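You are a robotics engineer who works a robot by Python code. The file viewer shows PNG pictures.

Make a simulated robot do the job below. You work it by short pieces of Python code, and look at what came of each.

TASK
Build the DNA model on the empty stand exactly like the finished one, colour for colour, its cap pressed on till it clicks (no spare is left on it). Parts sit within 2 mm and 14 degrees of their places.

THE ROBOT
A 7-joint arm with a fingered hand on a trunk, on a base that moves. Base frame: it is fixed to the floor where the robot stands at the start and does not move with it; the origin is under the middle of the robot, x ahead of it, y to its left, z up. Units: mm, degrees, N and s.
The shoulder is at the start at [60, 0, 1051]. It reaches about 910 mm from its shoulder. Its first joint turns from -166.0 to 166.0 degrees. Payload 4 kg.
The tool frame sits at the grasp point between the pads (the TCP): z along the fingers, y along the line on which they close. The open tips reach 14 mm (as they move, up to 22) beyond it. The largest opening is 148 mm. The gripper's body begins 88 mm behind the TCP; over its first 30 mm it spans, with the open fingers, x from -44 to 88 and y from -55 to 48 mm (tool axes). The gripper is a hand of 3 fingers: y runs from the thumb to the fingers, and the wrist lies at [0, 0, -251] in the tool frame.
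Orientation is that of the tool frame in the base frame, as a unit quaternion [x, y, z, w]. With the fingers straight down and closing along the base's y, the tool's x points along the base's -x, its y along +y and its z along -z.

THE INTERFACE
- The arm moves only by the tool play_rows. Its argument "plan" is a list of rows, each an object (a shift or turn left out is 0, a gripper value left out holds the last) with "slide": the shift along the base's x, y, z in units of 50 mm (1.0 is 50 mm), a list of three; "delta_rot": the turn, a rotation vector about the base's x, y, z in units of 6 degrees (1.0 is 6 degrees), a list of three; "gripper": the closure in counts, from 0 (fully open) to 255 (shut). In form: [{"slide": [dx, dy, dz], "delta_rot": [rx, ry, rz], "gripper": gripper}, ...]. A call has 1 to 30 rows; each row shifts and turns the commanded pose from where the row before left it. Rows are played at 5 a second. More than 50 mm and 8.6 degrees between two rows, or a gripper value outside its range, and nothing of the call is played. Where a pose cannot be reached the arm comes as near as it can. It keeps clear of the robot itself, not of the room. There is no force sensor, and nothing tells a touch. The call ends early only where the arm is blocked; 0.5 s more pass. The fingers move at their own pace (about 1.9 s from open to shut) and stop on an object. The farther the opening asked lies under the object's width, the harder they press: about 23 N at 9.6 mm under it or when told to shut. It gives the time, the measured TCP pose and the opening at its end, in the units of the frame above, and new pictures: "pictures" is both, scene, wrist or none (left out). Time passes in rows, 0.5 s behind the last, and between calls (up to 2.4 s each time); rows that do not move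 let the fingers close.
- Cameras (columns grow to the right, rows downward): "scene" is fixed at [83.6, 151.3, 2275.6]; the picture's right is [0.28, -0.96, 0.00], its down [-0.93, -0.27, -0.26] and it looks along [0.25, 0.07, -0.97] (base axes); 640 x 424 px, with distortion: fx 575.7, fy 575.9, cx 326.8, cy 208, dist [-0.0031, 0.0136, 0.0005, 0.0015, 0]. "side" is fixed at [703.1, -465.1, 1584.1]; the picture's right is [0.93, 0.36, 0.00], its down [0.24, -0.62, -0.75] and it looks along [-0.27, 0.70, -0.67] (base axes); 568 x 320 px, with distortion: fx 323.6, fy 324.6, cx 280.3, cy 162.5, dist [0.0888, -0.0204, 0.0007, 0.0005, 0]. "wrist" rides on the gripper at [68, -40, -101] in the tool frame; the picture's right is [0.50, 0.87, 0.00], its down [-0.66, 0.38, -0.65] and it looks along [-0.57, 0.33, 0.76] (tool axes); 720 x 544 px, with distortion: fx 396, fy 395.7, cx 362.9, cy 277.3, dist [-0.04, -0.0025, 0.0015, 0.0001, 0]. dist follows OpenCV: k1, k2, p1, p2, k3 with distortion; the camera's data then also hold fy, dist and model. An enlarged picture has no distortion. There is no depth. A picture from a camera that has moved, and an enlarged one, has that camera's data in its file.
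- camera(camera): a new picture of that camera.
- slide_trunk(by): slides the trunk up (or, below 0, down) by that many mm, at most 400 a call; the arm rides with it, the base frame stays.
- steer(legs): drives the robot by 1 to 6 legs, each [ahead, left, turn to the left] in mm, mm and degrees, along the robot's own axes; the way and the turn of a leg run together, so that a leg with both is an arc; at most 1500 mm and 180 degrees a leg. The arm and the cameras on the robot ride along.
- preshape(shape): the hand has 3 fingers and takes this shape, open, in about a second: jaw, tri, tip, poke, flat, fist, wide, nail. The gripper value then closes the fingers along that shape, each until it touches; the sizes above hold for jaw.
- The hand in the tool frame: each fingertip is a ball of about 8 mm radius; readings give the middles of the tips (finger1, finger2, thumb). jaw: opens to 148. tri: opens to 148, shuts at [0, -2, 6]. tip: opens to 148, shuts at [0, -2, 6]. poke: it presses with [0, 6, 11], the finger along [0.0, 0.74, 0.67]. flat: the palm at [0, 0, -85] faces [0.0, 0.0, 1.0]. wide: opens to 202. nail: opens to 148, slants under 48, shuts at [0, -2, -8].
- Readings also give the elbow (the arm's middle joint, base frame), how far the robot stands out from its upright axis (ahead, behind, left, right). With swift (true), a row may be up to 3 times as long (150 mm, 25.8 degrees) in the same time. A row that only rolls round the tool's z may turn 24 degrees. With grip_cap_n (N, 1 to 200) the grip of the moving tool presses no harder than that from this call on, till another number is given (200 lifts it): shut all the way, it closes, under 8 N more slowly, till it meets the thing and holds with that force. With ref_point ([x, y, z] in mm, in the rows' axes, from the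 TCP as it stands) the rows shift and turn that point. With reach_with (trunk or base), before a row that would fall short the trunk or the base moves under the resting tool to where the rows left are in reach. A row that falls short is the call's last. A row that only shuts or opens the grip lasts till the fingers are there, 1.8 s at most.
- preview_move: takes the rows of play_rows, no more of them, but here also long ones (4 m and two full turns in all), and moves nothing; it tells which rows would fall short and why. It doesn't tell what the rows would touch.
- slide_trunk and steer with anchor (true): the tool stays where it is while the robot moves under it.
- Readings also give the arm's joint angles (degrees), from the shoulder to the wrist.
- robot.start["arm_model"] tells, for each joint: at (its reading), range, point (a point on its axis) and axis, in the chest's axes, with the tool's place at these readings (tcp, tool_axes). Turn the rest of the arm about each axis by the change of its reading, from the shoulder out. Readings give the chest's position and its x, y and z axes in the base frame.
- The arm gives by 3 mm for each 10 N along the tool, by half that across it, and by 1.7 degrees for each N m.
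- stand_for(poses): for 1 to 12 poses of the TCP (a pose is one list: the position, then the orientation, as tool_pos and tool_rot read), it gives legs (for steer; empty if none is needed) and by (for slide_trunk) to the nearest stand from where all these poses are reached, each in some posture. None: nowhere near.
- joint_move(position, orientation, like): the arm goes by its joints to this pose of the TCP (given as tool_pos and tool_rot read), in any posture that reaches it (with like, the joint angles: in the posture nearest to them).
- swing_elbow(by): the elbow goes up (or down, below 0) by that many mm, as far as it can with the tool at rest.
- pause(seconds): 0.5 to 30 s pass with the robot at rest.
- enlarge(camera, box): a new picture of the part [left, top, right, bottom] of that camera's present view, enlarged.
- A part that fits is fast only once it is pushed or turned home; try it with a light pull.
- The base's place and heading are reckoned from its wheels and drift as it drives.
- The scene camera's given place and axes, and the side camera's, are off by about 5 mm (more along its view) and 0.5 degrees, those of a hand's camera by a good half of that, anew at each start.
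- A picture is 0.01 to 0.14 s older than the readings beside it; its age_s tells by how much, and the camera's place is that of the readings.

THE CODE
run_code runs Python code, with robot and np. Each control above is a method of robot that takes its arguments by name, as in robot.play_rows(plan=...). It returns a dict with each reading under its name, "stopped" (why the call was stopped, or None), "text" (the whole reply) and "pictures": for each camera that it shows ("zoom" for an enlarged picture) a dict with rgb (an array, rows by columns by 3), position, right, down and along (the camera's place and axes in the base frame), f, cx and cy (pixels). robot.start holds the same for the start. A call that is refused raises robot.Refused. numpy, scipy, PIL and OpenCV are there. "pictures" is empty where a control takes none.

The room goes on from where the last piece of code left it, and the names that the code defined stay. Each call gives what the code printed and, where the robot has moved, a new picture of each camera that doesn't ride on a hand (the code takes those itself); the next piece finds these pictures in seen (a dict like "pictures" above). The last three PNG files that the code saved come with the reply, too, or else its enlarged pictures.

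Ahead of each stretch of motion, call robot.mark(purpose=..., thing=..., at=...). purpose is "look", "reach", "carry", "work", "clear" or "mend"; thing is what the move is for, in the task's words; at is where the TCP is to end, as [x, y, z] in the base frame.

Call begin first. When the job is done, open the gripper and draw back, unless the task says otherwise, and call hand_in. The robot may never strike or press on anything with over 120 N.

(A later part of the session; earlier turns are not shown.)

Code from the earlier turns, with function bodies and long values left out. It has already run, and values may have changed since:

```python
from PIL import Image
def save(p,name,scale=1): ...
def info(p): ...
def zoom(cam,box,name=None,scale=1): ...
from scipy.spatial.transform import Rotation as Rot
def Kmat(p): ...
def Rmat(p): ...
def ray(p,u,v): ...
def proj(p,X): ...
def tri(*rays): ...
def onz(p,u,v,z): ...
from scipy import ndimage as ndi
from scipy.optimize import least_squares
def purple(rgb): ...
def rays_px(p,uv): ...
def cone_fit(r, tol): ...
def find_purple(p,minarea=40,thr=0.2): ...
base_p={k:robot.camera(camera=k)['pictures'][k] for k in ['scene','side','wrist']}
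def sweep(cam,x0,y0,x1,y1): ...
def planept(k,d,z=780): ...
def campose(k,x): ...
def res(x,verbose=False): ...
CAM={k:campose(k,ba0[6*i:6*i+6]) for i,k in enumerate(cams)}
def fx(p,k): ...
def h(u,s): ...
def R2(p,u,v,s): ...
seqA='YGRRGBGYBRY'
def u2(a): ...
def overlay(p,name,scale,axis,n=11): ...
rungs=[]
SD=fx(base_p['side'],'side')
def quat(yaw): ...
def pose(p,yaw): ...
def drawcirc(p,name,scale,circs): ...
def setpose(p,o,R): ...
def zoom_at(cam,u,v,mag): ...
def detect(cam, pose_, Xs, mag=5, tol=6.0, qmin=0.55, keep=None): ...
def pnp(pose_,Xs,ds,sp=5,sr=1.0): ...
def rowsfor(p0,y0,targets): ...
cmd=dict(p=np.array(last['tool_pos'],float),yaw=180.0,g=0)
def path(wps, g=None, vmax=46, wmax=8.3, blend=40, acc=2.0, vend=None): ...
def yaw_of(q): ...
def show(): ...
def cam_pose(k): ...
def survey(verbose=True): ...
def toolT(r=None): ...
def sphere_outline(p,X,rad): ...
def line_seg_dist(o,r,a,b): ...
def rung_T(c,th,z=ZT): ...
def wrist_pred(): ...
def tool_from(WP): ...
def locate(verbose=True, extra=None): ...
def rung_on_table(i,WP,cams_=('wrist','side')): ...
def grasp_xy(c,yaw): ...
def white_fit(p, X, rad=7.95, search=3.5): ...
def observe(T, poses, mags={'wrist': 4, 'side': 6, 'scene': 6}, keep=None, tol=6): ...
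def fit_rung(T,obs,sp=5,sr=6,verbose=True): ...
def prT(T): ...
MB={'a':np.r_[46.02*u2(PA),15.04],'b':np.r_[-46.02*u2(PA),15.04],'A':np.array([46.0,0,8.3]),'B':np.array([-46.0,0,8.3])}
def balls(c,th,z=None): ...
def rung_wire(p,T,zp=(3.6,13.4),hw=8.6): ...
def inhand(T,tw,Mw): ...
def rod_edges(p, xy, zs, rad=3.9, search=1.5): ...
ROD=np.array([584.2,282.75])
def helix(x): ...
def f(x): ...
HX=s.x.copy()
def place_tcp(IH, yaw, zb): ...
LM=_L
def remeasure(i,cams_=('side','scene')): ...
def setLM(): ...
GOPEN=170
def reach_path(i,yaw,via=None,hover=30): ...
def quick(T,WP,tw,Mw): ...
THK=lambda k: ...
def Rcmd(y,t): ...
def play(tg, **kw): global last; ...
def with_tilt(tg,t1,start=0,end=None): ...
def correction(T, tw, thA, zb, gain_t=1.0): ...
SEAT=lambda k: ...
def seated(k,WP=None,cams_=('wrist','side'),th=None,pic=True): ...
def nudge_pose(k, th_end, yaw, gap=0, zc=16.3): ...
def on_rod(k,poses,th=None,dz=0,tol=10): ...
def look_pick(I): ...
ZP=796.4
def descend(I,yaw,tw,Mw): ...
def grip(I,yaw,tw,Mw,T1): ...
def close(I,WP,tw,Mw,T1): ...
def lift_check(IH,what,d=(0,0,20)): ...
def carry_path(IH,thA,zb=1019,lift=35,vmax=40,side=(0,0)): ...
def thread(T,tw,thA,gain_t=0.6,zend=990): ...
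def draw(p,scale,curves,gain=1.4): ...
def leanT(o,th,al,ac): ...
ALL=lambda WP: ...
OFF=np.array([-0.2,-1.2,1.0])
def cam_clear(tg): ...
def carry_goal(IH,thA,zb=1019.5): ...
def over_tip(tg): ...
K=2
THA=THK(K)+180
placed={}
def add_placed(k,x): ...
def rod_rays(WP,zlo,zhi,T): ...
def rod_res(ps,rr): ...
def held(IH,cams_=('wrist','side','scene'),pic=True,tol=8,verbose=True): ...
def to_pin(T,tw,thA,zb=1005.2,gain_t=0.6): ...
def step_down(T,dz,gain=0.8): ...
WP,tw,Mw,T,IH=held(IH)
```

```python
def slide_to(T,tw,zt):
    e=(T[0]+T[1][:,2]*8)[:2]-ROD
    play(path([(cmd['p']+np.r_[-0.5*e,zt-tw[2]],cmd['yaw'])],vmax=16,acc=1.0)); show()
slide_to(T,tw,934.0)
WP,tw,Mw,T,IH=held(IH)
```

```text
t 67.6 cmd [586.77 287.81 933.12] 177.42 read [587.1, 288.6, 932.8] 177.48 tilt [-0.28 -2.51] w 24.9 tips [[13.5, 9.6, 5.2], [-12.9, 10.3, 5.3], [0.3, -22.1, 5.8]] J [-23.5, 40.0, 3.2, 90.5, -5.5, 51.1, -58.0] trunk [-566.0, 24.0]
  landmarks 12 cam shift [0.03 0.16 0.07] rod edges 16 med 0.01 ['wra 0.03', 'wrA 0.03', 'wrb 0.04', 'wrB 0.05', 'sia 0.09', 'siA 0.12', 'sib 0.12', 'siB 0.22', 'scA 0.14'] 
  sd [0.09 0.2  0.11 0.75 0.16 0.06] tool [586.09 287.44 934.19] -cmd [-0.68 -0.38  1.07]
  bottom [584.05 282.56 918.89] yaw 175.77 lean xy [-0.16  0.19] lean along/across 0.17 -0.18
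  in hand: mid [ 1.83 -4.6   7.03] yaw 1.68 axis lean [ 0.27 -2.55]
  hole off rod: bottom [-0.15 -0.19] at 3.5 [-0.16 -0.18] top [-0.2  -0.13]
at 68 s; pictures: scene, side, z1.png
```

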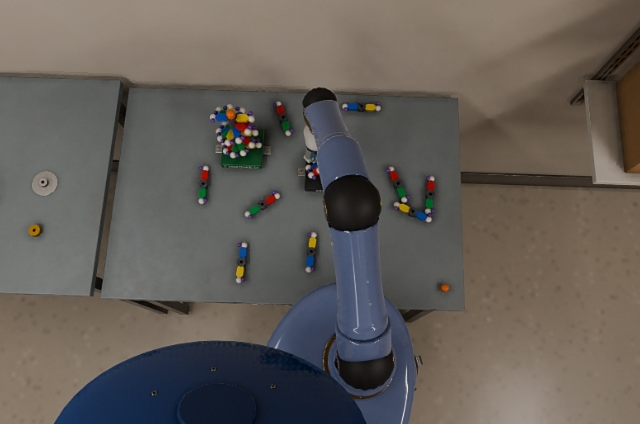

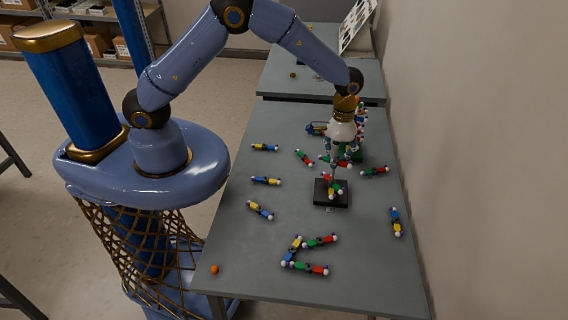

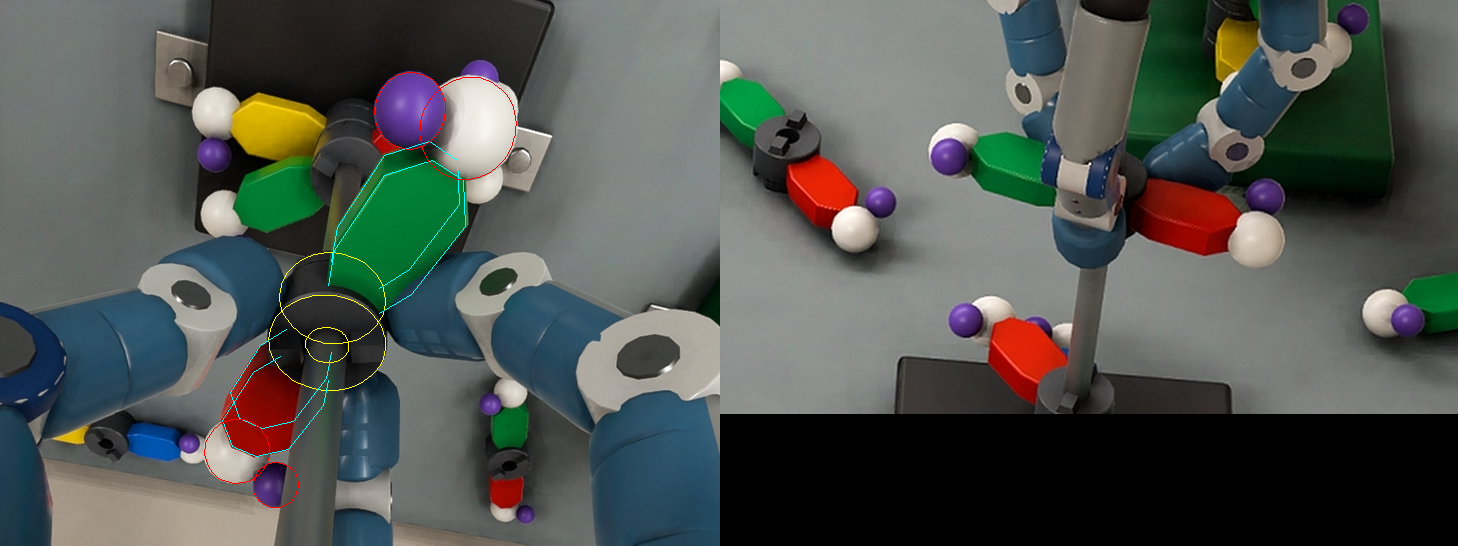

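```python
def release(K,WP,what,shift=1.9):
    robot.mark(purpose='clear',thing=what,at=[float(v) for v in cmd['p']])
    p=cmd['p']+np.r_[shift*u2(cmd['yaw']-90),0]
    play(([(p,cmd['yaw'],None)] if shift else [])+[(p,cmd['yaw'],GOPEN)]); show()
    WP,tw,Mw,ds,L=locate(verbose=False)
    x=on_rod(K,ALL(WP),dz=1.5,tol=12)
    u,v=proj(SD,np.r_[ROD,SEAT(K)])[0]; ps=fx(zoom_at('side',u,v,7),'side'); draw(ps,1.6,rung_wire(ps,rung_T(ROD,THK(K),SEAT(K)))[-4:]).save('z2.png')
    return WP,tw,Mw,x
WP,tw,Mw,x=release(K,WP,'red-green rung at level 3')
```

```text
t 68.7 cmd [586.85 289.71 933.12] 177.42 read [586.9, 290.0, 933.3] 177.48 tilt [-0.28 -2.51] w 49.4 tips [[29.1, 15.9, 6.2], [-28.1, 16.0, 6.3], [0.2, -33.6, 6.1]] J [-23.7, 40.0, 3.2, 90.3, -5.5, 51.2, -57.8] trunk [-566.0, 24.0]
  level 3: angle off 0.63 (sd 0.08), height off 0.06 (sd 0.11), rest [ 0.43  0.    0.08 -0.15] ['wra', 'wrA', 'wrb', 'wrB', 'sia', 'siA', 'sib', 'scB'] max res 0.10
at 69 s; pictures: scene, side, z2.png
```

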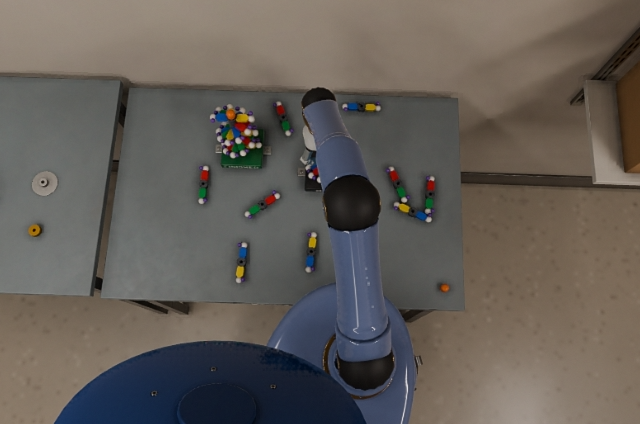

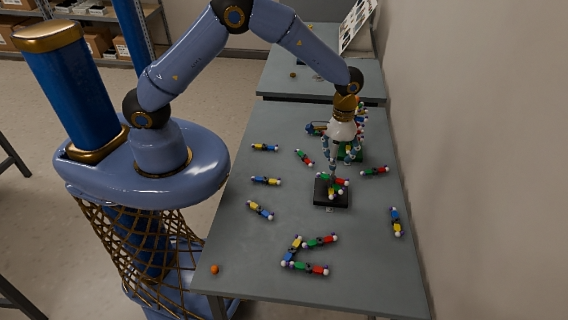

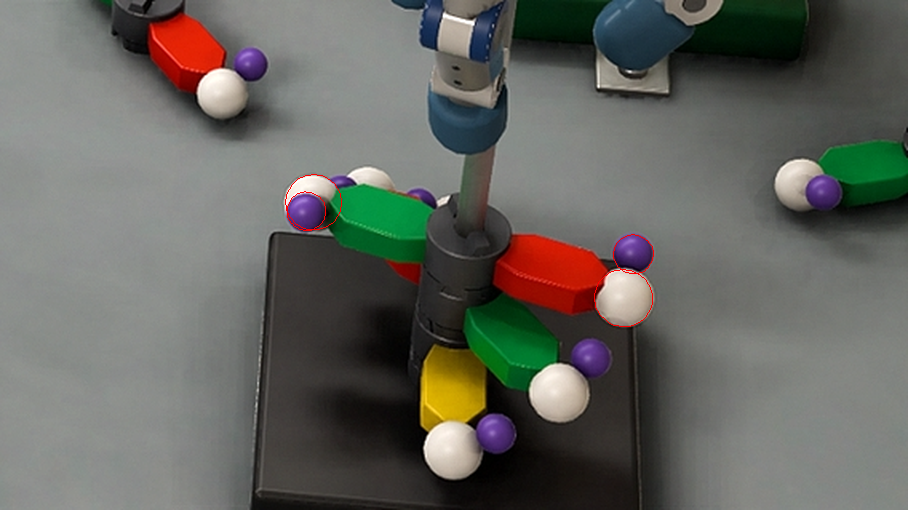

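```python
import itertools
add_placed(2,x)
SH=np.array([125,76.]); ref={'Y':'Y','B':'Y','R':'R','G':'R'}
def want_x(i,k):  # direction of rung i's model x axis at level k
    return THK(k)+(0 if rungs[i]['col']==seqA[k] else 180)
def options(i,k):
    c=rungs[i]['c']; az=np.degrees(np.arctan2(*(c-SH)[::-1])); out=[]
    for fl in (0,180):
        for n in (-360,0,360):
            yp=rungs[i]['th']+fl+n
            if not az-72<yp<az+245: continue
            if i in (7,8) and np.cos(np.radians(yp+30-az))<0: continue
            if i==12 and fl: continue
            yl=(want_x(i,k)+fl+50)%360-50
            if yl<270: out.append((yp,yl))
    return out
best=[]
for rg in itertools.permutations([0,1,10,11]):
    for yb in itertools.permutations([2,7,8,12]):
        order=dict(zip((3,4,6,9),rg)); order.update(zip((5,7,8,10),yb)); kk={v:k for k,v in order.items()}
        if kk[12]<max(kk[10],kk[11]): continue
        for ch in itertools.product(*[options(order[k],k) for k in range(3,11)]):
            y=177.4; cost=0
            for k,(yp,yl) in zip(range(3,11),ch):
                cost+=abs(yp-y)+abs(yl-yp); y=yl
            best.append((cost,[(k,order[k],round(c[0]),round(c[1])) for k,c in zip(range(3,11),ch)]))
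best.sort(key=lambda t:t[0])
for b in best[:6]: print(round(b[0]),b[1])
```

```text
1208 [(3, 0, 192, 212), (4, 10, 217, 68), (5, 2, 10, 104), (6, 11, 188, 140), (7, 12, 81, 176), (8, 7, 9, 32), (9, 1, 140, 68), (10, 8, -19, 104)]
1208 [(3, 0, 192, 212), (4, 10, 217, 68), (5, 8, -19, 104), (6, 11, 188, 140), (7, 12, 81, 176), (8, 7, 9, 32), (9, 1, 140, 68), (10, 2, 10, 104)]
1208 [(3, 10, 217, 212), (4, 0, 192, 68), (5, 2, 10, 104), (6, 11, 188, 140), (7, 12, 81, 176), (8, 7, 9, 32), (9, 1, 140, 68), (10, 8, -19, 104)]
1208 [(3, 10, 217, 212), (4, 0, 192, 68), (5, 8, -19, 104), (6, 11, 188, 140), (7, 12, 81, 176), (8, 7, 9, 32), (9, 1, 140, 68), (10, 2, 10, 104)]
1217 [(3, 10, 217, 212), (4, 11, 188, 68), (5, 2, 10, 104), (6, 0, 192, 140), (7, 12, 81, 176), (8, 7, 9, 32), (9, 1, 140, 68), (10, 8, -19, 104)]
1217 [(3, 11, 188, 212), (4, 10, 217, 68), (5, 2, 10, 104), (6, 0, 192, 140), (7, 12, 81, 176), (8, 7, 9, 32), (9, 1, 140, 68), (10, 8, -19, 104)]
at 69 s; pictures: none, as the robot has not moved
```

```python
def hand_clear(tg,axis,ztop,rad):
    # least gap between a rough hand (fingers, palm, camera) and an upright cylinder
    m=1e9; Q=[(cmd['p'],cmd['yaw'])]+[(q[0],q[1]) for q in tg]
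    parts=[(a,r_,z,w) for a in (-30,-150,90) for r_,z,w in ((34,-6,10.5),(46,15,10.5),(56,42,11),(44,75,10),(38,100,18))]+[(0,0,125,36),(0,0,180,36),(0,0,251,48)]+[(30.5,r_,z,w) for r_,z,w in ((55,125,10),(84,106,20))]
    for (a,ya),(b,yb) in zip(Q[:-1],Q[1:]):
        for f in np.linspace(0,1,6):
            p=a+(b-a)*f; y=ya+(yb-ya)*f
            for az,r_,z,w in parts:
                dxy=max(0,np.linalg.norm(p[:2]+r_*u2(y+az)-axis)-rad); dz=max(0,p[2]+z-ztop)
                m=min(m,np.hypot(dxy,dz)-w)
    return round(m,1)
def report(tg):
    top=max(SEAT(k) for k in placed)+21
    print('rows',len(tg),'gaps: rod',hand_clear(tg,ROD,1013.3,4),'stack',hand_clear(tg,ROD,top,55),'finished',hand_clear(tg,HX[:2],1024,55))
def go_pick(I,yaw,vias,what,blend=35,run=True):
    goal=np.r_[grasp_xy(rungs[I]['c'],yaw),ZP+27]-OFF
    tg=with_tilt(path(vias(goal)+[(goal,yaw)],blend=blend,g=GOPEN,wmax=8.2),[0,0],start=1,end=6); report(tg)
    if run:
        robot.mark(purpose='reach',thing=what,at=[float(goal[0]),float(goal[1]),ZP])
        play(tg); show(); return look_pick(I)
K=3; I=0; yaw=rungs[I]['th']+180; p0=cmd['p'].copy(); OFF=np.array([-0.8,-1.2,1.2])
vias=lambda g:[(p0+np.r_[75*u2(147),10],179),([440,440,915],186),(g+[-6,-10,40],yaw-1)]
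go_pick(I,yaw,vias,'',run=False)
```

```text
rows 11 gaps: rod 7.5 stack 50.5 finished 31.7
at 69 s; pictures: none, as the robot has not moved
```

```python
WP,tw,Mw,T1,IH=go_pick(I,yaw,vias,'red-green rung for level 4')
```

```text
rows 11 gaps: rod 7.5 stack 50.5 finished 31.7
t 71.5 cmd [457.44 594.2  822.2 ] 192.36 read [457.6, 594.7, 820.9] -167.37 tilt [-0.09 -0.24] w 49.4 tips [[29.1, 15.9, 6.2], [-28.1, 16.0, 6.3], [0.2, -33.6, 6.1]] J [-53.1, 68.9, 9.4, 54.8, -10.5, 57.3, -40.3] trunk [-566.0, 24.0]
landmarks ['r0a', 'r0b'] rms 0.033 sd [0.28 0.35 0.39 0.16 0.12 0.09] 
 tool world [456.23 593.78 822.01] -read [-1.37 -0.92  1.11] -cmd [-1.21 -0.42 -0.19] rot [ 0.09  0.02 -0.27]
 fit [('wrist', 'a', np.float64(0.97), 0.01), ('wrist', 'A', np.float64(0.58), 0.07), ('wrist', 'b', np.float64(0.89), 0.07), ('wrist', 'B', np.float64(0.61), 0.05), ('side', 'a', np.float64(0.83), 0.08), ('side', 'A', np.float64(0.81), 0.1), ('side', 'b', np.float64(0.81), 0.14), ('side', 'B', np.float64(0.78), 0.06)] 
  sd [0.07 0.12 0.09 0.46 0.2  0.06]
  bottom [457.04 589.77 781.12] yaw 12.41 lean xy [ 0.01 -0.22] lean along/across -0.03 -0.22
  in hand: mid [-0.   -4.05 32.4 ] yaw -0.06 axis lean [ 0.18 -0.35]
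  moved by [-0.02  0.06 -0.08] n 8
at 72 s; pictures: scene, side, z1.png
```

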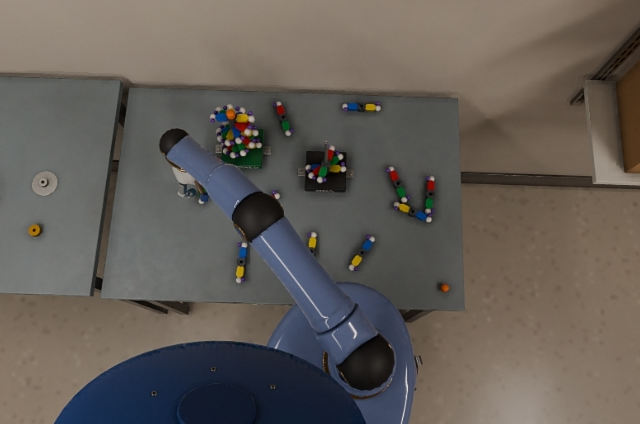

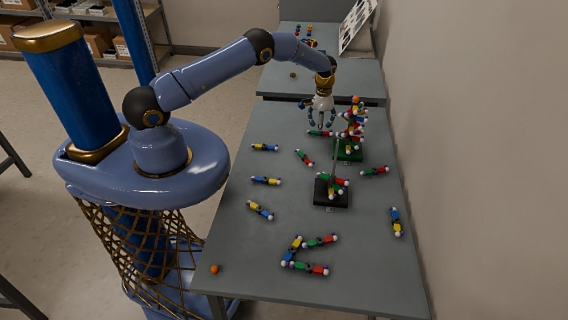

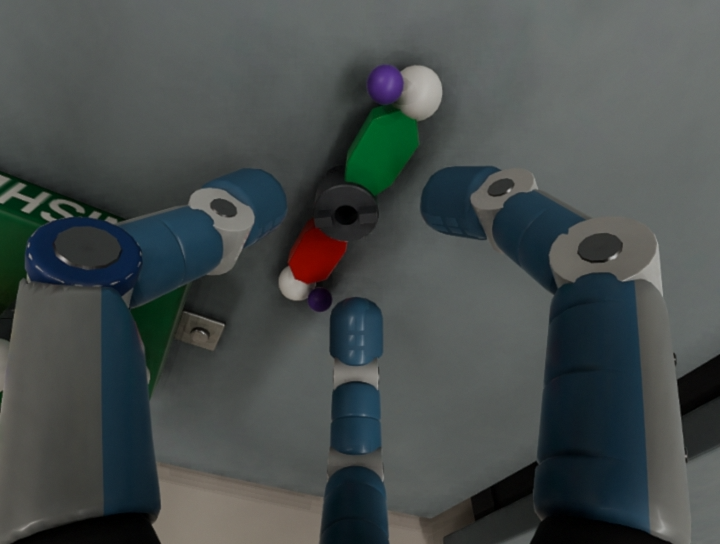

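```python
WP,tw,Mw,T2,IH=grip(I,yaw,tw,Mw,T1)
```

```text
t 72.7 cmd [457.85 593.41 796.  ] 192.36 read [458.8, 594.6, 795.6] -167.37 tilt [-0.09 -0.24] w 49.4 tips [[29.1, 15.9, 6.2], [-28.1, 16.0, 6.3], [0.2, -33.6, 6.1]] J [-53.2, 72.0, 9.2, 53.2, -10.7, 55.7, -40.3] trunk [-566.0, 24.0]
landmarks ['r0a', 'r0b'] rms 0.031 sd [0.23 0.26 0.35 0.14 0.12 0.09] 
 tool world [457.17 593.65 796.3 ] -read [-1.63 -0.95  0.7 ] -cmd [-0.67  0.24  0.3 ] rot [ 0.06  0.02 -0.28]
  in hand: mid [ 0.95 -3.78  6.69] yaw -0.07 axis lean [ 0.18 -0.37]
t 74.5 cmd [457.85 593.41 796.  ] 192.36 read [458.6, 594.5, 795.4] -167.37 tilt [-0.09 -0.24] w 28.0 tips [[15.0, 9.7, 6.0], [-19.2, 11.7, 4.9], [0.0, -22.2, 6.0]] J [-53.2, 72.0, 9.2, 53.2, -10.7, 55.6, -40.3] trunk [-566.0, 24.0]
  n 4  bottom [455.84 589.06 781.94] yaw 13.54 lean xy [ 1.3 -1.4] lean along/across 0.94 -1.66
  in hand: mid [ 2.12 -4.43  5.88] yaw -1.20 axis lean [-0.82 -1.8 ]
at 75 s; pictures: scene, side, z1.png
```

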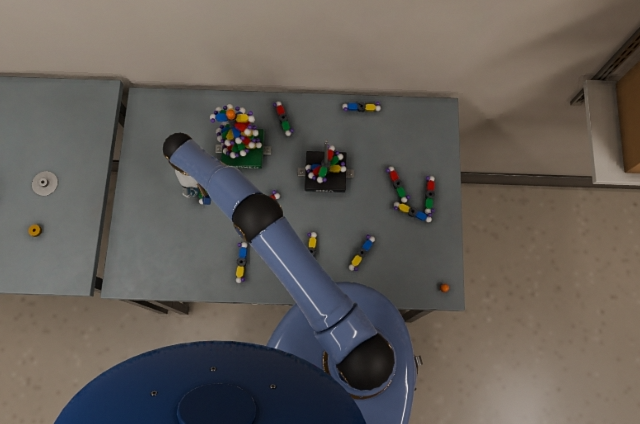

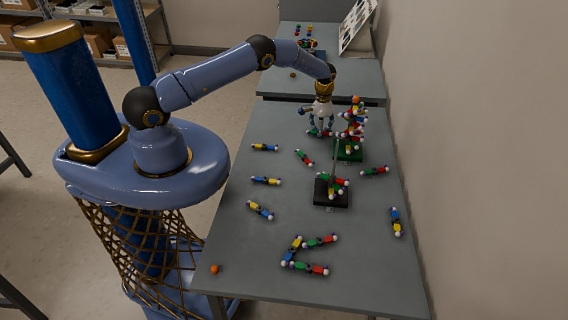

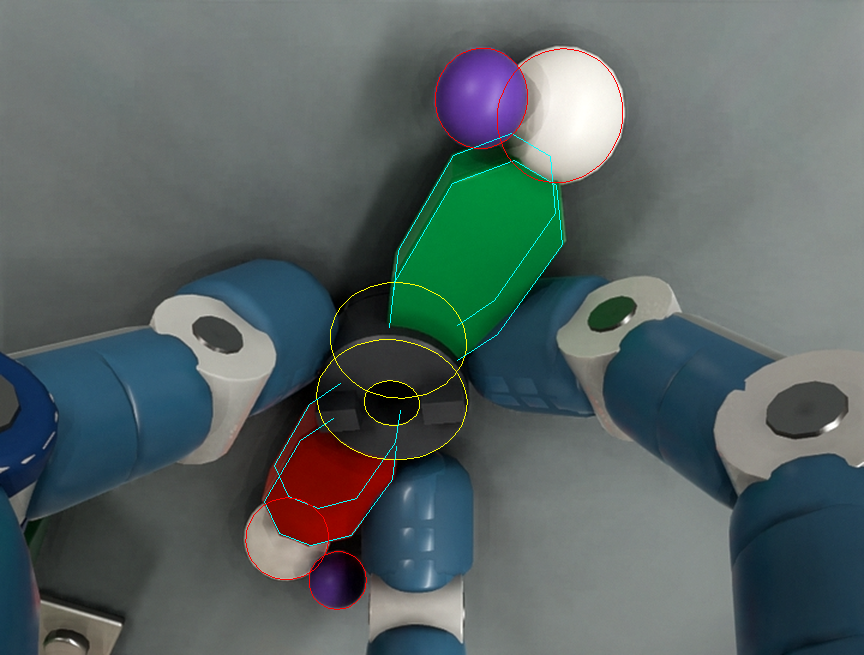

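```python
def carry(I,K,IH,vias,what,blend=40,zrel=934.):
    THA=want_x(I,K); goal,yaw,t=carry_goal(IH,THA)
    tg=with_tilt(path(vias(goal,yaw)+[(goal,yaw)],blend=blend,vmax=40,wmax=8.1),t,start=3)
    ot=over_tip(tg); print('yaw',round(yaw,1),'tilt',t,'over tip',ot); report(tg)
    assert ot>3
    robot.mark(purpose='carry',thing=what,at=[float(goal[0]),float(goal[1]),zrel])
    play(tg); show(); return THA
p0=cmd['p'].copy(); y0=cmd['yaw']
THA=carry(I,K,IH,lambda g,y:[(p0+[0,0,40],y0),([440,470,990],y0+8),([500,365,g[2]+14],y0+14)],'red-green rung to level 4 on the rod',blend=[25,50,50])
WP,tw,Mw,T,IH=held(IH)
```

```text
yaw 211.1 tilt [-1.11 -1.63] over tip 4.1
rows 14 gaps: rod 5.9 stack 149.7 finished 37.4
t 77.8 cmd [ 583.76  288.65 1032.37] 211.11 read [584.0, 287.8, 1032.8] -149.03 tilt [ 1.42 -1.27] w 27.5 tips [[14.9, 10.0, 3.0], [-18.1, 11.2, 5.8], [0.0, -22.2, 6.0]] J [-19.1, 30.3, 9.1, 88.2, -7.1, 61.2, -90.7] trunk [-566.0, 24.0]
  landmarks 15 cam shift [ 0.03 -0.24 -0.12] rod edges 24 med 0.01 ['wra 0.05', 'wrb 0.01', 'wrB 0.08', 'sia 0.24', 'siA 0.40', 'sib 0.04', 'siB 0.08'] 
  sd [0.12 0.19 0.12 0.5  0.46 0.06] tool [ 583.28  286.96 1033.39] -cmd [-0.48 -1.69  1.02]
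  bottom [ 583.55  282.05 1018.82] yaw 30.89 lean xy [ 0.49 -0.67] lean along/across 0.08 -0.83
  in hand: mid [ 2.36 -4.29  6.18] yaw 0.01 axis lean [-0.73 -2.5 ]
  hole off rod: bottom [-0.65 -0.7 ] at 3.5 [-0.62 -0.74] top [-0.51 -0.9 ]
at 78 s; pictures: scene, side, z1.png
```

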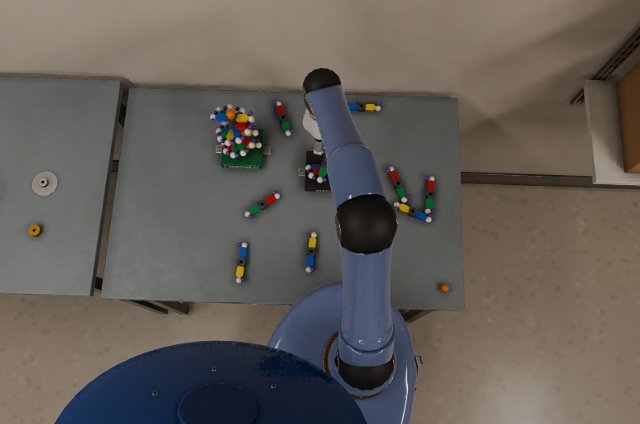

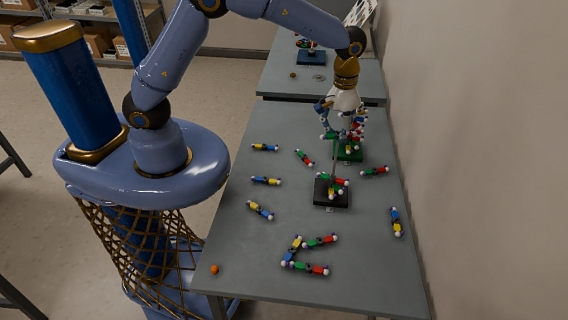

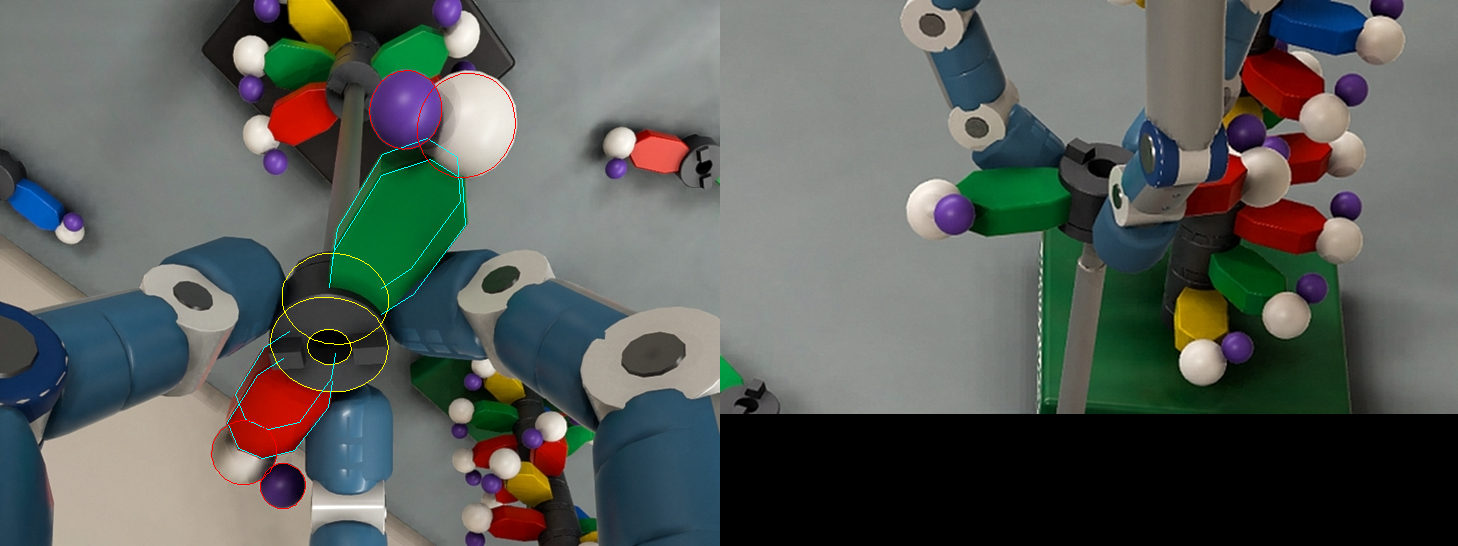

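```python
to_pin(T,tw,THA+0.5,zb=1005.0)
WP,tw,Mw,T,IH=held(IH)
```

```text
trim [  0.41   0.82 -13.86] 1.91 [-0.4 -0.3]
t 79.1 cmd [ 584.17  289.47 1018.51] 213.02 read [584.4, 289.9, 1017.5] -147.21 tilt [ 2.09 -1.42] w 26.9 tips [[14.9, 10.0, 3.0], [-16.7, 9.4, 5.2], [-0.4, -19.6, 6.2]] J [-19.4, 31.0, 9.3, 89.8, -8.2, 58.6, -91.3] trunk [-566.0, 24.0]
  landmarks 18 cam shift [ 0.1  -0.06  0.02] rod edges 23 med 0.01 ['wra 0.01', 'wrb 0.00', 'wrB 0.02', 'sia 0.07', 'siA 0.13', 'sib 0.00', 'siB 0.10'] 
  sd [0.12 0.17 0.11 0.46 0.44 0.05] tool [ 582.56  289.09 1019.28] -cmd [-1.61 -0.38  0.77]
  bottom [ 583.38  282.79 1005.2 ] yaw 32.06 lean xy [-0.45 -0.04] lean along/across -0.40 0.20
  in hand: mid [ 2.87 -5.48  5.76] yaw 0.69 axis lean [-0.59 -2.14]
  hole off rod: bottom [-0.82  0.04] at 3.5 [-0.85  0.03] top [-0.95  0.02]
at 79 s; pictures: scene, side, z1.png
```

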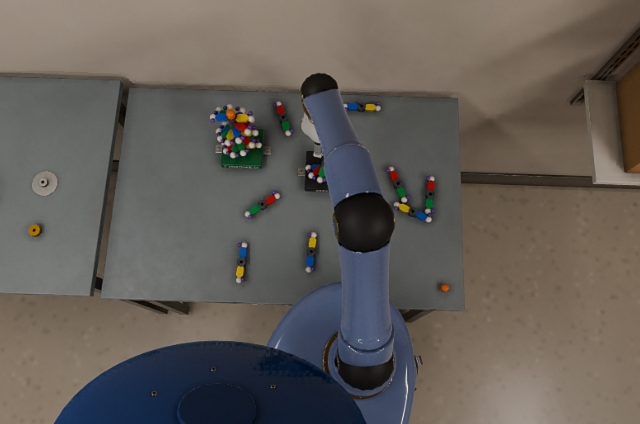

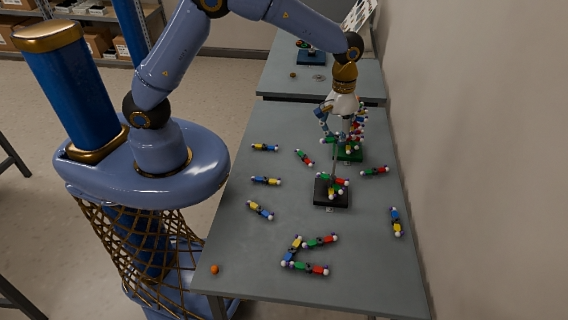

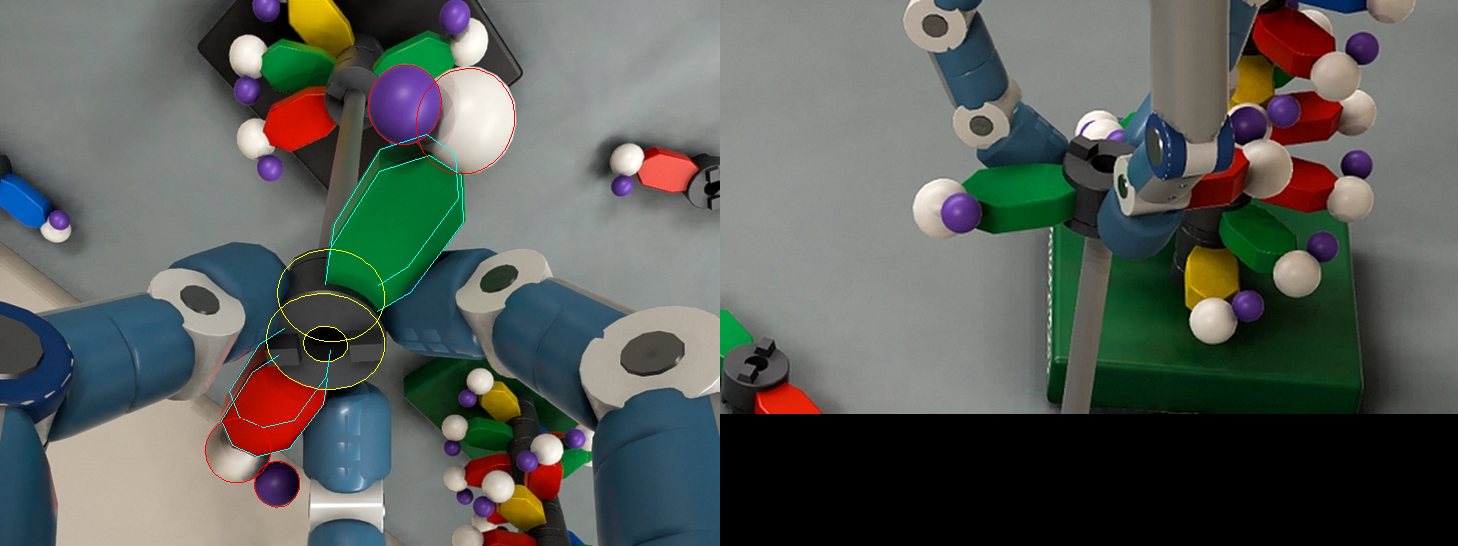

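```python
step_down(T,1.0,gain=0.9)
WP,tw,Mw,T,IH=held(IH)
```

```text
t 79.8 cmd [ 584.92  289.44 1017.51] 213.02 read [584.9, 290.4, 1017.0] -147.21 tilt [ 2.09 -1.42] w 27.0 tips [[14.9, 10.0, 3.0], [-15.7, 11.2, 4.8], [-0.4, -19.6, 6.2]] J [-19.4, 31.2, 9.3, 89.5, -8.2, 58.6, -91.4] trunk [-566.0, 24.0]
  landmarks 18 cam shift [ 0.06 -0.1  -0.02] rod edges 24 med 0.02 ['wra 0.01', 'wrb 0.00', 'wrB 0.03', 'siA 0.12', 'sib 0.01', 'siB 0.13'] 
  sd [0.12 0.18 0.11 0.46 0.43 0.06] tool [ 583.89  289.04 1018.63] -cmd [-1.03 -0.4   1.12]
  bottom [ 584.55  282.66 1004.58] yaw 32.53 lean xy [-0.51  0.3 ] lean along/across -0.27 0.53
  in hand: mid [ 3.03 -5.41  5.72] yaw 0.22 axis lean [-0.74 -1.8 ]
  hole off rod: bottom [ 0.35 -0.09] at 3.5 [ 0.32 -0.07] top [ 0.2 -0. ]
at 80 s; pictures: scene, side, z1.png
```

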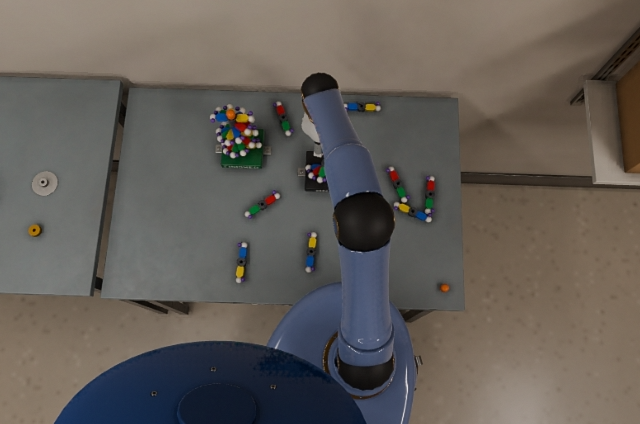

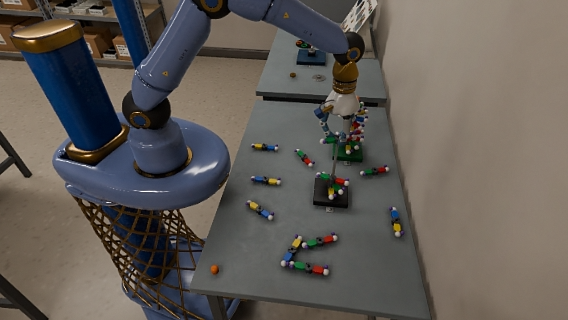

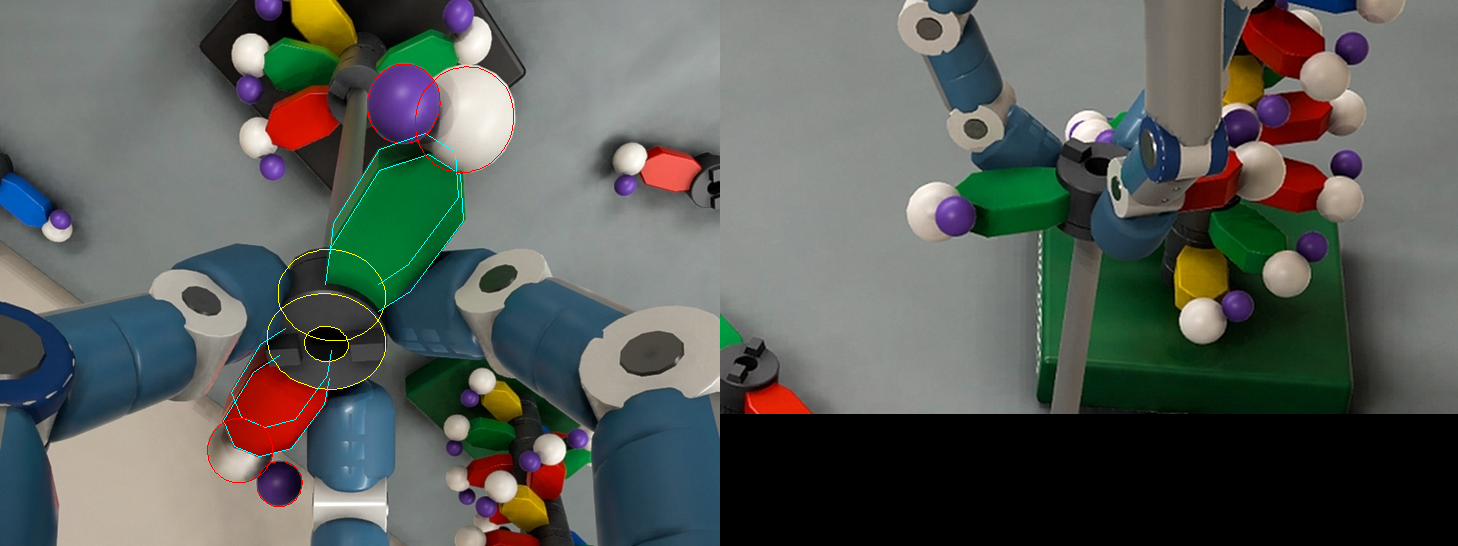

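```python
step_down(T,5.0,gain=0.5)
WP,tw,Mw,T,IH=held(IH)
```

```text
t 80.7 cmd [ 584.75  289.48 1012.51] 213.02 read [584.1, 289.9, 1012.4] -147.21 tilt [ 2.09 -1.42] w 25.2 tips [[13.6, 9.2, 3.8], [-15.7, 11.2, 4.8], [0.4, -18.6, 6.6]] J [-19.3, 31.5, 9.2, 90.1, -8.3, 57.8, -91.3] trunk [-566.0, 24.0]
  landmarks 18 cam shift [0.14 0.   0.06] rod edges 26 med 0.01 ['wra 0.01', 'wrA 0.07', 'wrb 0.00', 'wrB 0.03', 'sia 0.32', 'siA 0.15', 'sib 0.01', 'siB 0.13'] 
  sd [0.11 0.17 0.11 0.44 0.41 0.05] tool [ 583.45  288.75 1013.88] -cmd [-1.3  -0.72  1.37]
  bottom [584.01 282.96 999.65] yaw 31.26 lean xy [ 0.72 -0.74] lean along/across 0.23 -1.01
  in hand: mid [ 2.74 -5.09  5.9 ] yaw 1.47 axis lean [-1.21 -3.37]
  hole off rod: bottom [-0.19  0.21] at 3.5 [-0.14  0.17] top [ 0.03 -0.01]
at 81 s; pictures: scene, side, z1.png
```

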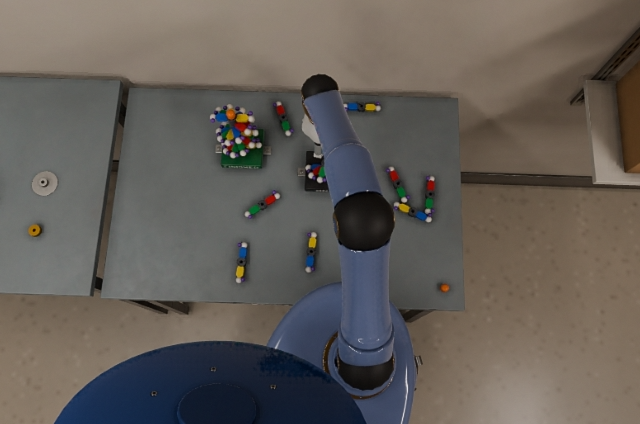

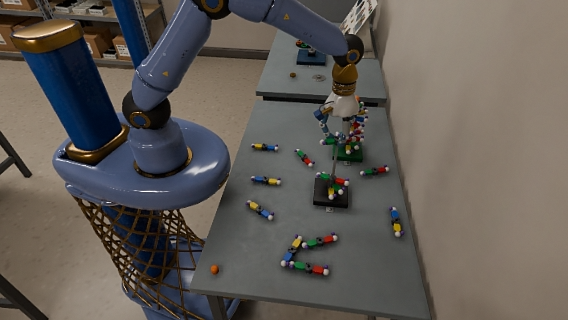

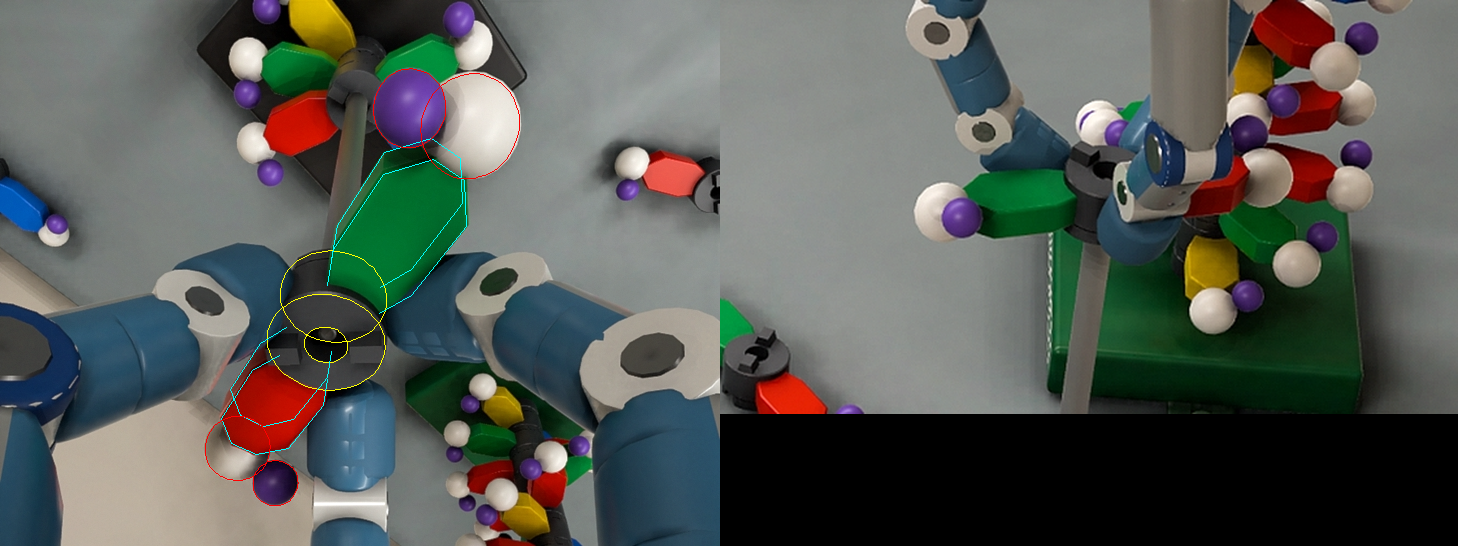

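```python
def midz(IH): return (IH[0]+IH[1]@[0,0,8.5])[2]
z0=midz(IH); step_down(T,5.0,gain=0.5)
WP,tw,Mw,T,IH=held(IH)
if T[0][2]<996.5 and abs(midz(IH)-z0)<1.5:
    slide_to(T,tw,934.0); WP,tw,Mw,T,IH=held(IH)
```

```text
t 81.4 cmd [ 584.83  289.38 1007.51] 213.02 read [585.0, 289.2, 1007.7] -147.21 tilt [ 1.98 -1.45] w 25.0 tips [[13.0, 10.4, 3.7], [-15.9, 9.6, 4.2], [0.4, -18.6, 6.6]] J [-19.4, 31.9, 9.2, 90.3, -8.4, 57.2, -91.2] trunk [-566.0, 24.0]
  landmarks 18 cam shift [0.17 0.04 0.06] rod edges 26 med 0.01 ['wra 0.03', 'wrA 0.05', 'wrb 0.03', 'wrB 0.01', 'sia 0.12', 'siA 0.13', 'sib 0.05', 'siB 0.07'] 
  sd [0.11 0.18 0.11 0.46 0.4  0.06] tool [ 583.62  288.8  1008.7 ] -cmd [-1.22 -0.59  1.19]
  bottom [584.32 283.06 994.84] yaw 28.94 lean xy [ 1.7  -1.65] lean along/across 0.69 -2.27
  in hand: mid [ 2.53 -5.32  5.55] yaw 3.78 axis lean [-1.48 -4.65]
  hole off rod: bottom [0.12 0.31] at 3.5 [0.22 0.21] top [ 0.62 -0.18]
t 82.9 cmd [584.66 289.34 932.81] 213.02 read [584.3, 289.4, 933.0] -147.21 tilt [ 1.98 -1.45] w 23.5 tips [[14.5, 9.5, 5.3], [-14.8, 9.8, 3.8], [0.4, -18.6, 6.6]] J [-19.8, 38.5, 8.5, 93.7, -10.2, 47.4, -89.4] trunk [-566.0, 24.0]
  landmarks 12 cam shift [0.09 0.21 0.17] rod edges 15 med 0.01 ['wra 0.02', 'wrA 0.08', 'wrb 0.01', 'wrB 0.03', 'sia 0.22', 'siA 0.16', 'sib 0.05', 'siB 0.11'] 
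  sd [0.11 0.19 0.12 0.48 0.41 0.06] tool [584.12 289.26 934.12] -cmd [-0.53 -0.08  1.31]
  bottom [584.48 283.02 919.91] yaw 30.34 lean xy [ 0.14 -0.21] lean along/across 0.02 -0.25
  in hand: mid [ 3.17 -5.24  5.88] yaw 2.41 axis lean [-0.92 -2.62]
  hole off rod: bottom [0.28 0.27] at 3.5 [0.29 0.26] top [0.33 0.21]
at 83 s; pictures: scene, side, z1.png
```

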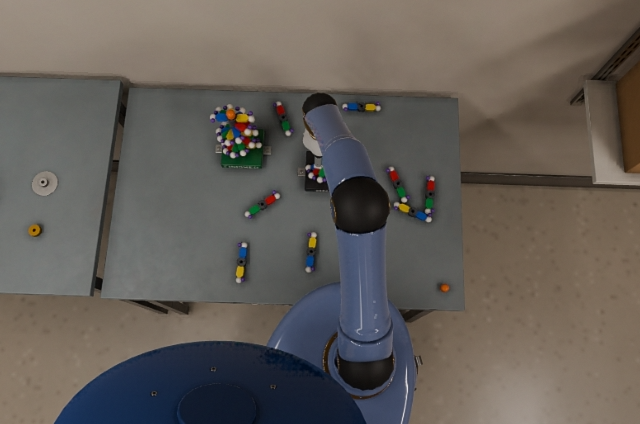

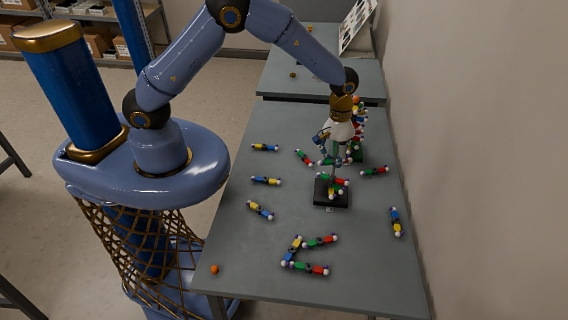

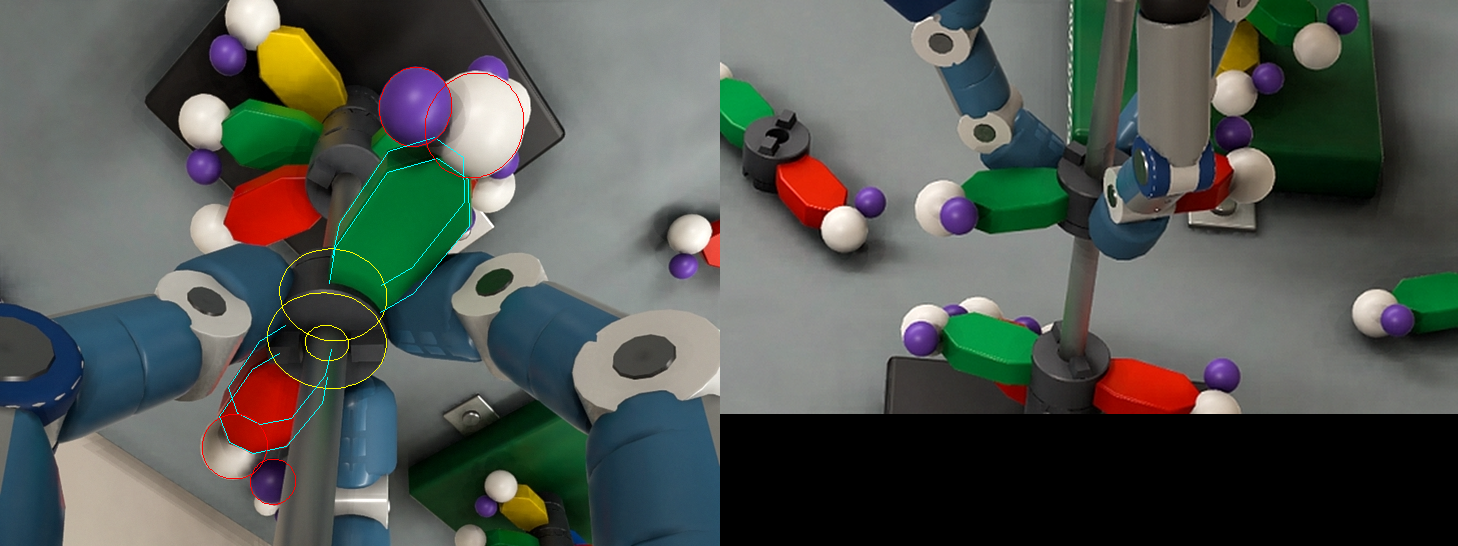

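```python
def release(K,T,tw,thA,what,shift=1.9):
    robot.mark(purpose='clear',thing=what,at=[float(v) for v in cmd['p']])
    th=np.degrees(np.arctan2(T[1][1,0],T[1][0,0])); dth=(thA-th+180)%360-180
    v=tw[:2]-ROD; c,s_=np.cos(np.radians(dth)),np.sin(np.radians(dth)); dv=np.array([c*v[0]-s_*v[1],s_*v[0]+c*v[1]])-v
    p=cmd['p']+np.r_[dv+shift*u2(cmd['yaw']-90),0]; y=cmd['yaw']+dth
    play([(p,y,None)]+[(p,y,GOPEN)]); show()
    WP,tw,Mw,ds,L=locate(verbose=False)
    x=on_rod(K,ALL(WP),dz=1.5,tol=12)
    u,v=proj(SD,np.r_[ROD,SEAT(K)])[0]; ps=fx(zoom_at('side',u,v,7),'side'); draw(ps,1.6,rung_wire(ps,rung_T(ROD,THK(K),SEAT(K)))[-4:]).save('z2.png')
    return WP,tw,Mw,x
WP,tw,Mw,x=release(K,T,tw,THA+0.5,'red-green rung at level 4',shift=1.5)
```

```text
t 84.4 cmd [583.56 290.59 932.81] 215.48 read [583.4, 292.2, 932.8] -144.46 tilt [ 1.65 -1.4 ] w 47.8 tips [[27.5, 15.5, 6.1], [-27.0, 15.9, 5.8], [0.1, -31.8, 5.0]] J [-19.5, 38.7, 9.3, 93.5, -10.7, 47.7, -91.6] trunk [-566.0, 24.0]
  level 4: angle off 1.74 (sd 0.07), height off -0.01 (sd 0.12), rest [ 0.05 -0.12  0.1  -0.07] ['wra', 'wrA', 'wrb', 'wrB', 'sia', 'siA', 'sib', 'siB'] max res 0.34
at 84 s; pictures: scene, side, z2.png
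```

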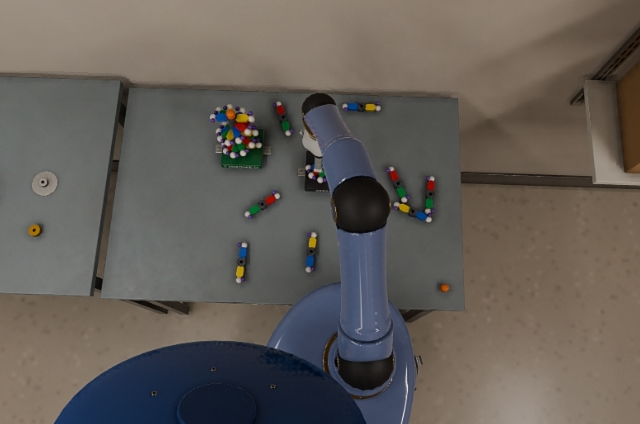

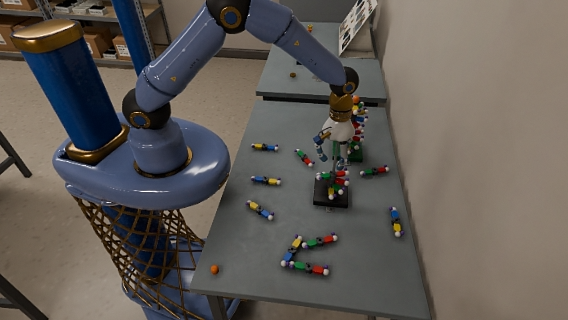

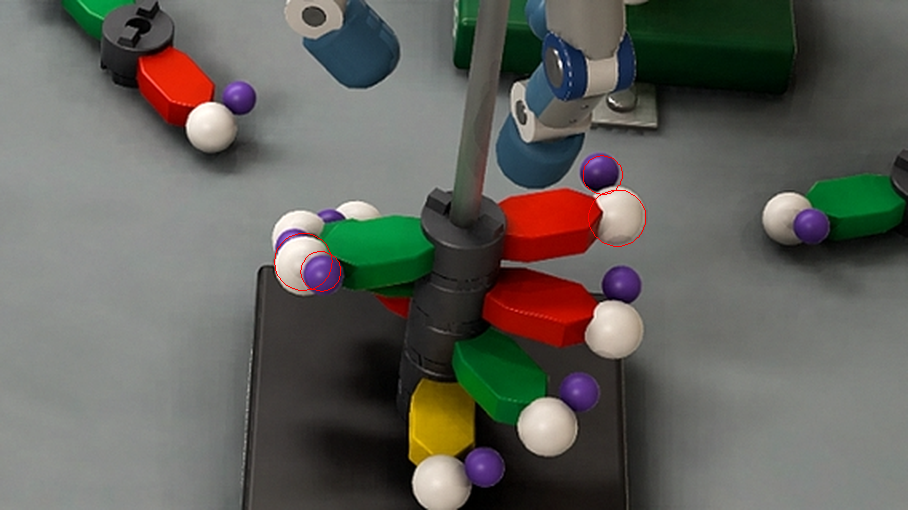

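```python
add_placed(3,x)
for k in (0,1,2): add_placed(k,on_rod(k,ALL(WP),tol=4))
K=4; I=10; yaw=rungs[I]['th']+180; p0=cmd['p'].copy(); OFF=np.array([0,-1.3,0.8])
vias=lambda g:[(p0+np.r_[72*u2(-56),8],cmd['yaw']),(g+[6,22,65],yaw)]
WP,tw,Mw,T1,IH=go_pick(I,yaw,vias,'red-green rung for level 5')
```

```text
level 1: angle off 0.36 (sd 0.11), height off -0.19 (sd 0.23), rest [-0.02 -0.02 -0.04 -0.05] ['wra', 'wrA', 'wrB', 'sia', 'siA', 'scb', 'scB'] max res 0.07
  level 2: angle off 0.83 (sd 0.10), height off 0.25 (sd 0.17), rest [0.1  0.03 0.1  0.14] ['wra', 'wrA', 'wrb', 'wrB', 'sia', 'siA', 'scb', 'scB'] max res 0.23
  level 3: angle off 1.57 (sd 0.27), height off -0.11 (sd 0.25), rest [ 0.06  0.04  0.12 -0.03] ['wrb', 'wrB', 'sia', 'siA', 'siB', 'scb', 'scB'] max res 0.12
rows 8 gaps: rod 8.7 stack 30.0 finished 114.3
t 86.5 cmd [602.83  89.8  822.6 ] 216.88 read [603.2, 90.4, 822.2] -143.06 tilt [-0.25  0.04] w 48.3 tips [[27.5, 15.5, 6.1], [-28.1, 16.3, 5.5], [0.1, -31.8, 5.0]] J [4.3, 48.5, 8.0, 99.5, -11.2, 32.9, -116.6] trunk [-566.0, 24.0]
landmarks ['p0a', 'r5a', 'r10a', 'r10b', 'r11a', 'r12a'] rms 0.052 sd [0.17 0.15 0.14 0.05 0.06 0.02] 
 tool world [602.76  88.73 823.79] -read [-0.44 -1.67  1.59] -cmd [-0.07 -1.07  1.19] rot [-0.13 -0.19  0.  ]
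 fit [('wrist', 'a', np.float64(1.0), 0.04), ('wrist', 'A', np.float64(0.57), 0.04), ('wrist', 'b', np.float64(0.97), 0.04), ('wrist', 'B', np.float64(0.62), 0.0), ('side', 'a', np.float64(0.62), 0.23), ('side', 'A', np.float64(0.6), 0.27), ('side', 'b', np.float64(0.86), 0.07), ('side', 'B', np.float64(0.64), 0.14)] 
  sd [0.1  0.15 0.2  0.38 0.38 0.06]
  bottom [604.52  85.7  781.07] yaw 36.88 lean xy [ 0.1  -0.17] lean along/across -0.02 -0.19
  in hand: mid [ 0.36 -3.49 34.22] yaw 0.07 axis lean [ 0.13 -0.23]
  moved by [-0.05  0.01 -0.13] n 8
at 87 s; pictures: scene, side, z1.png
```

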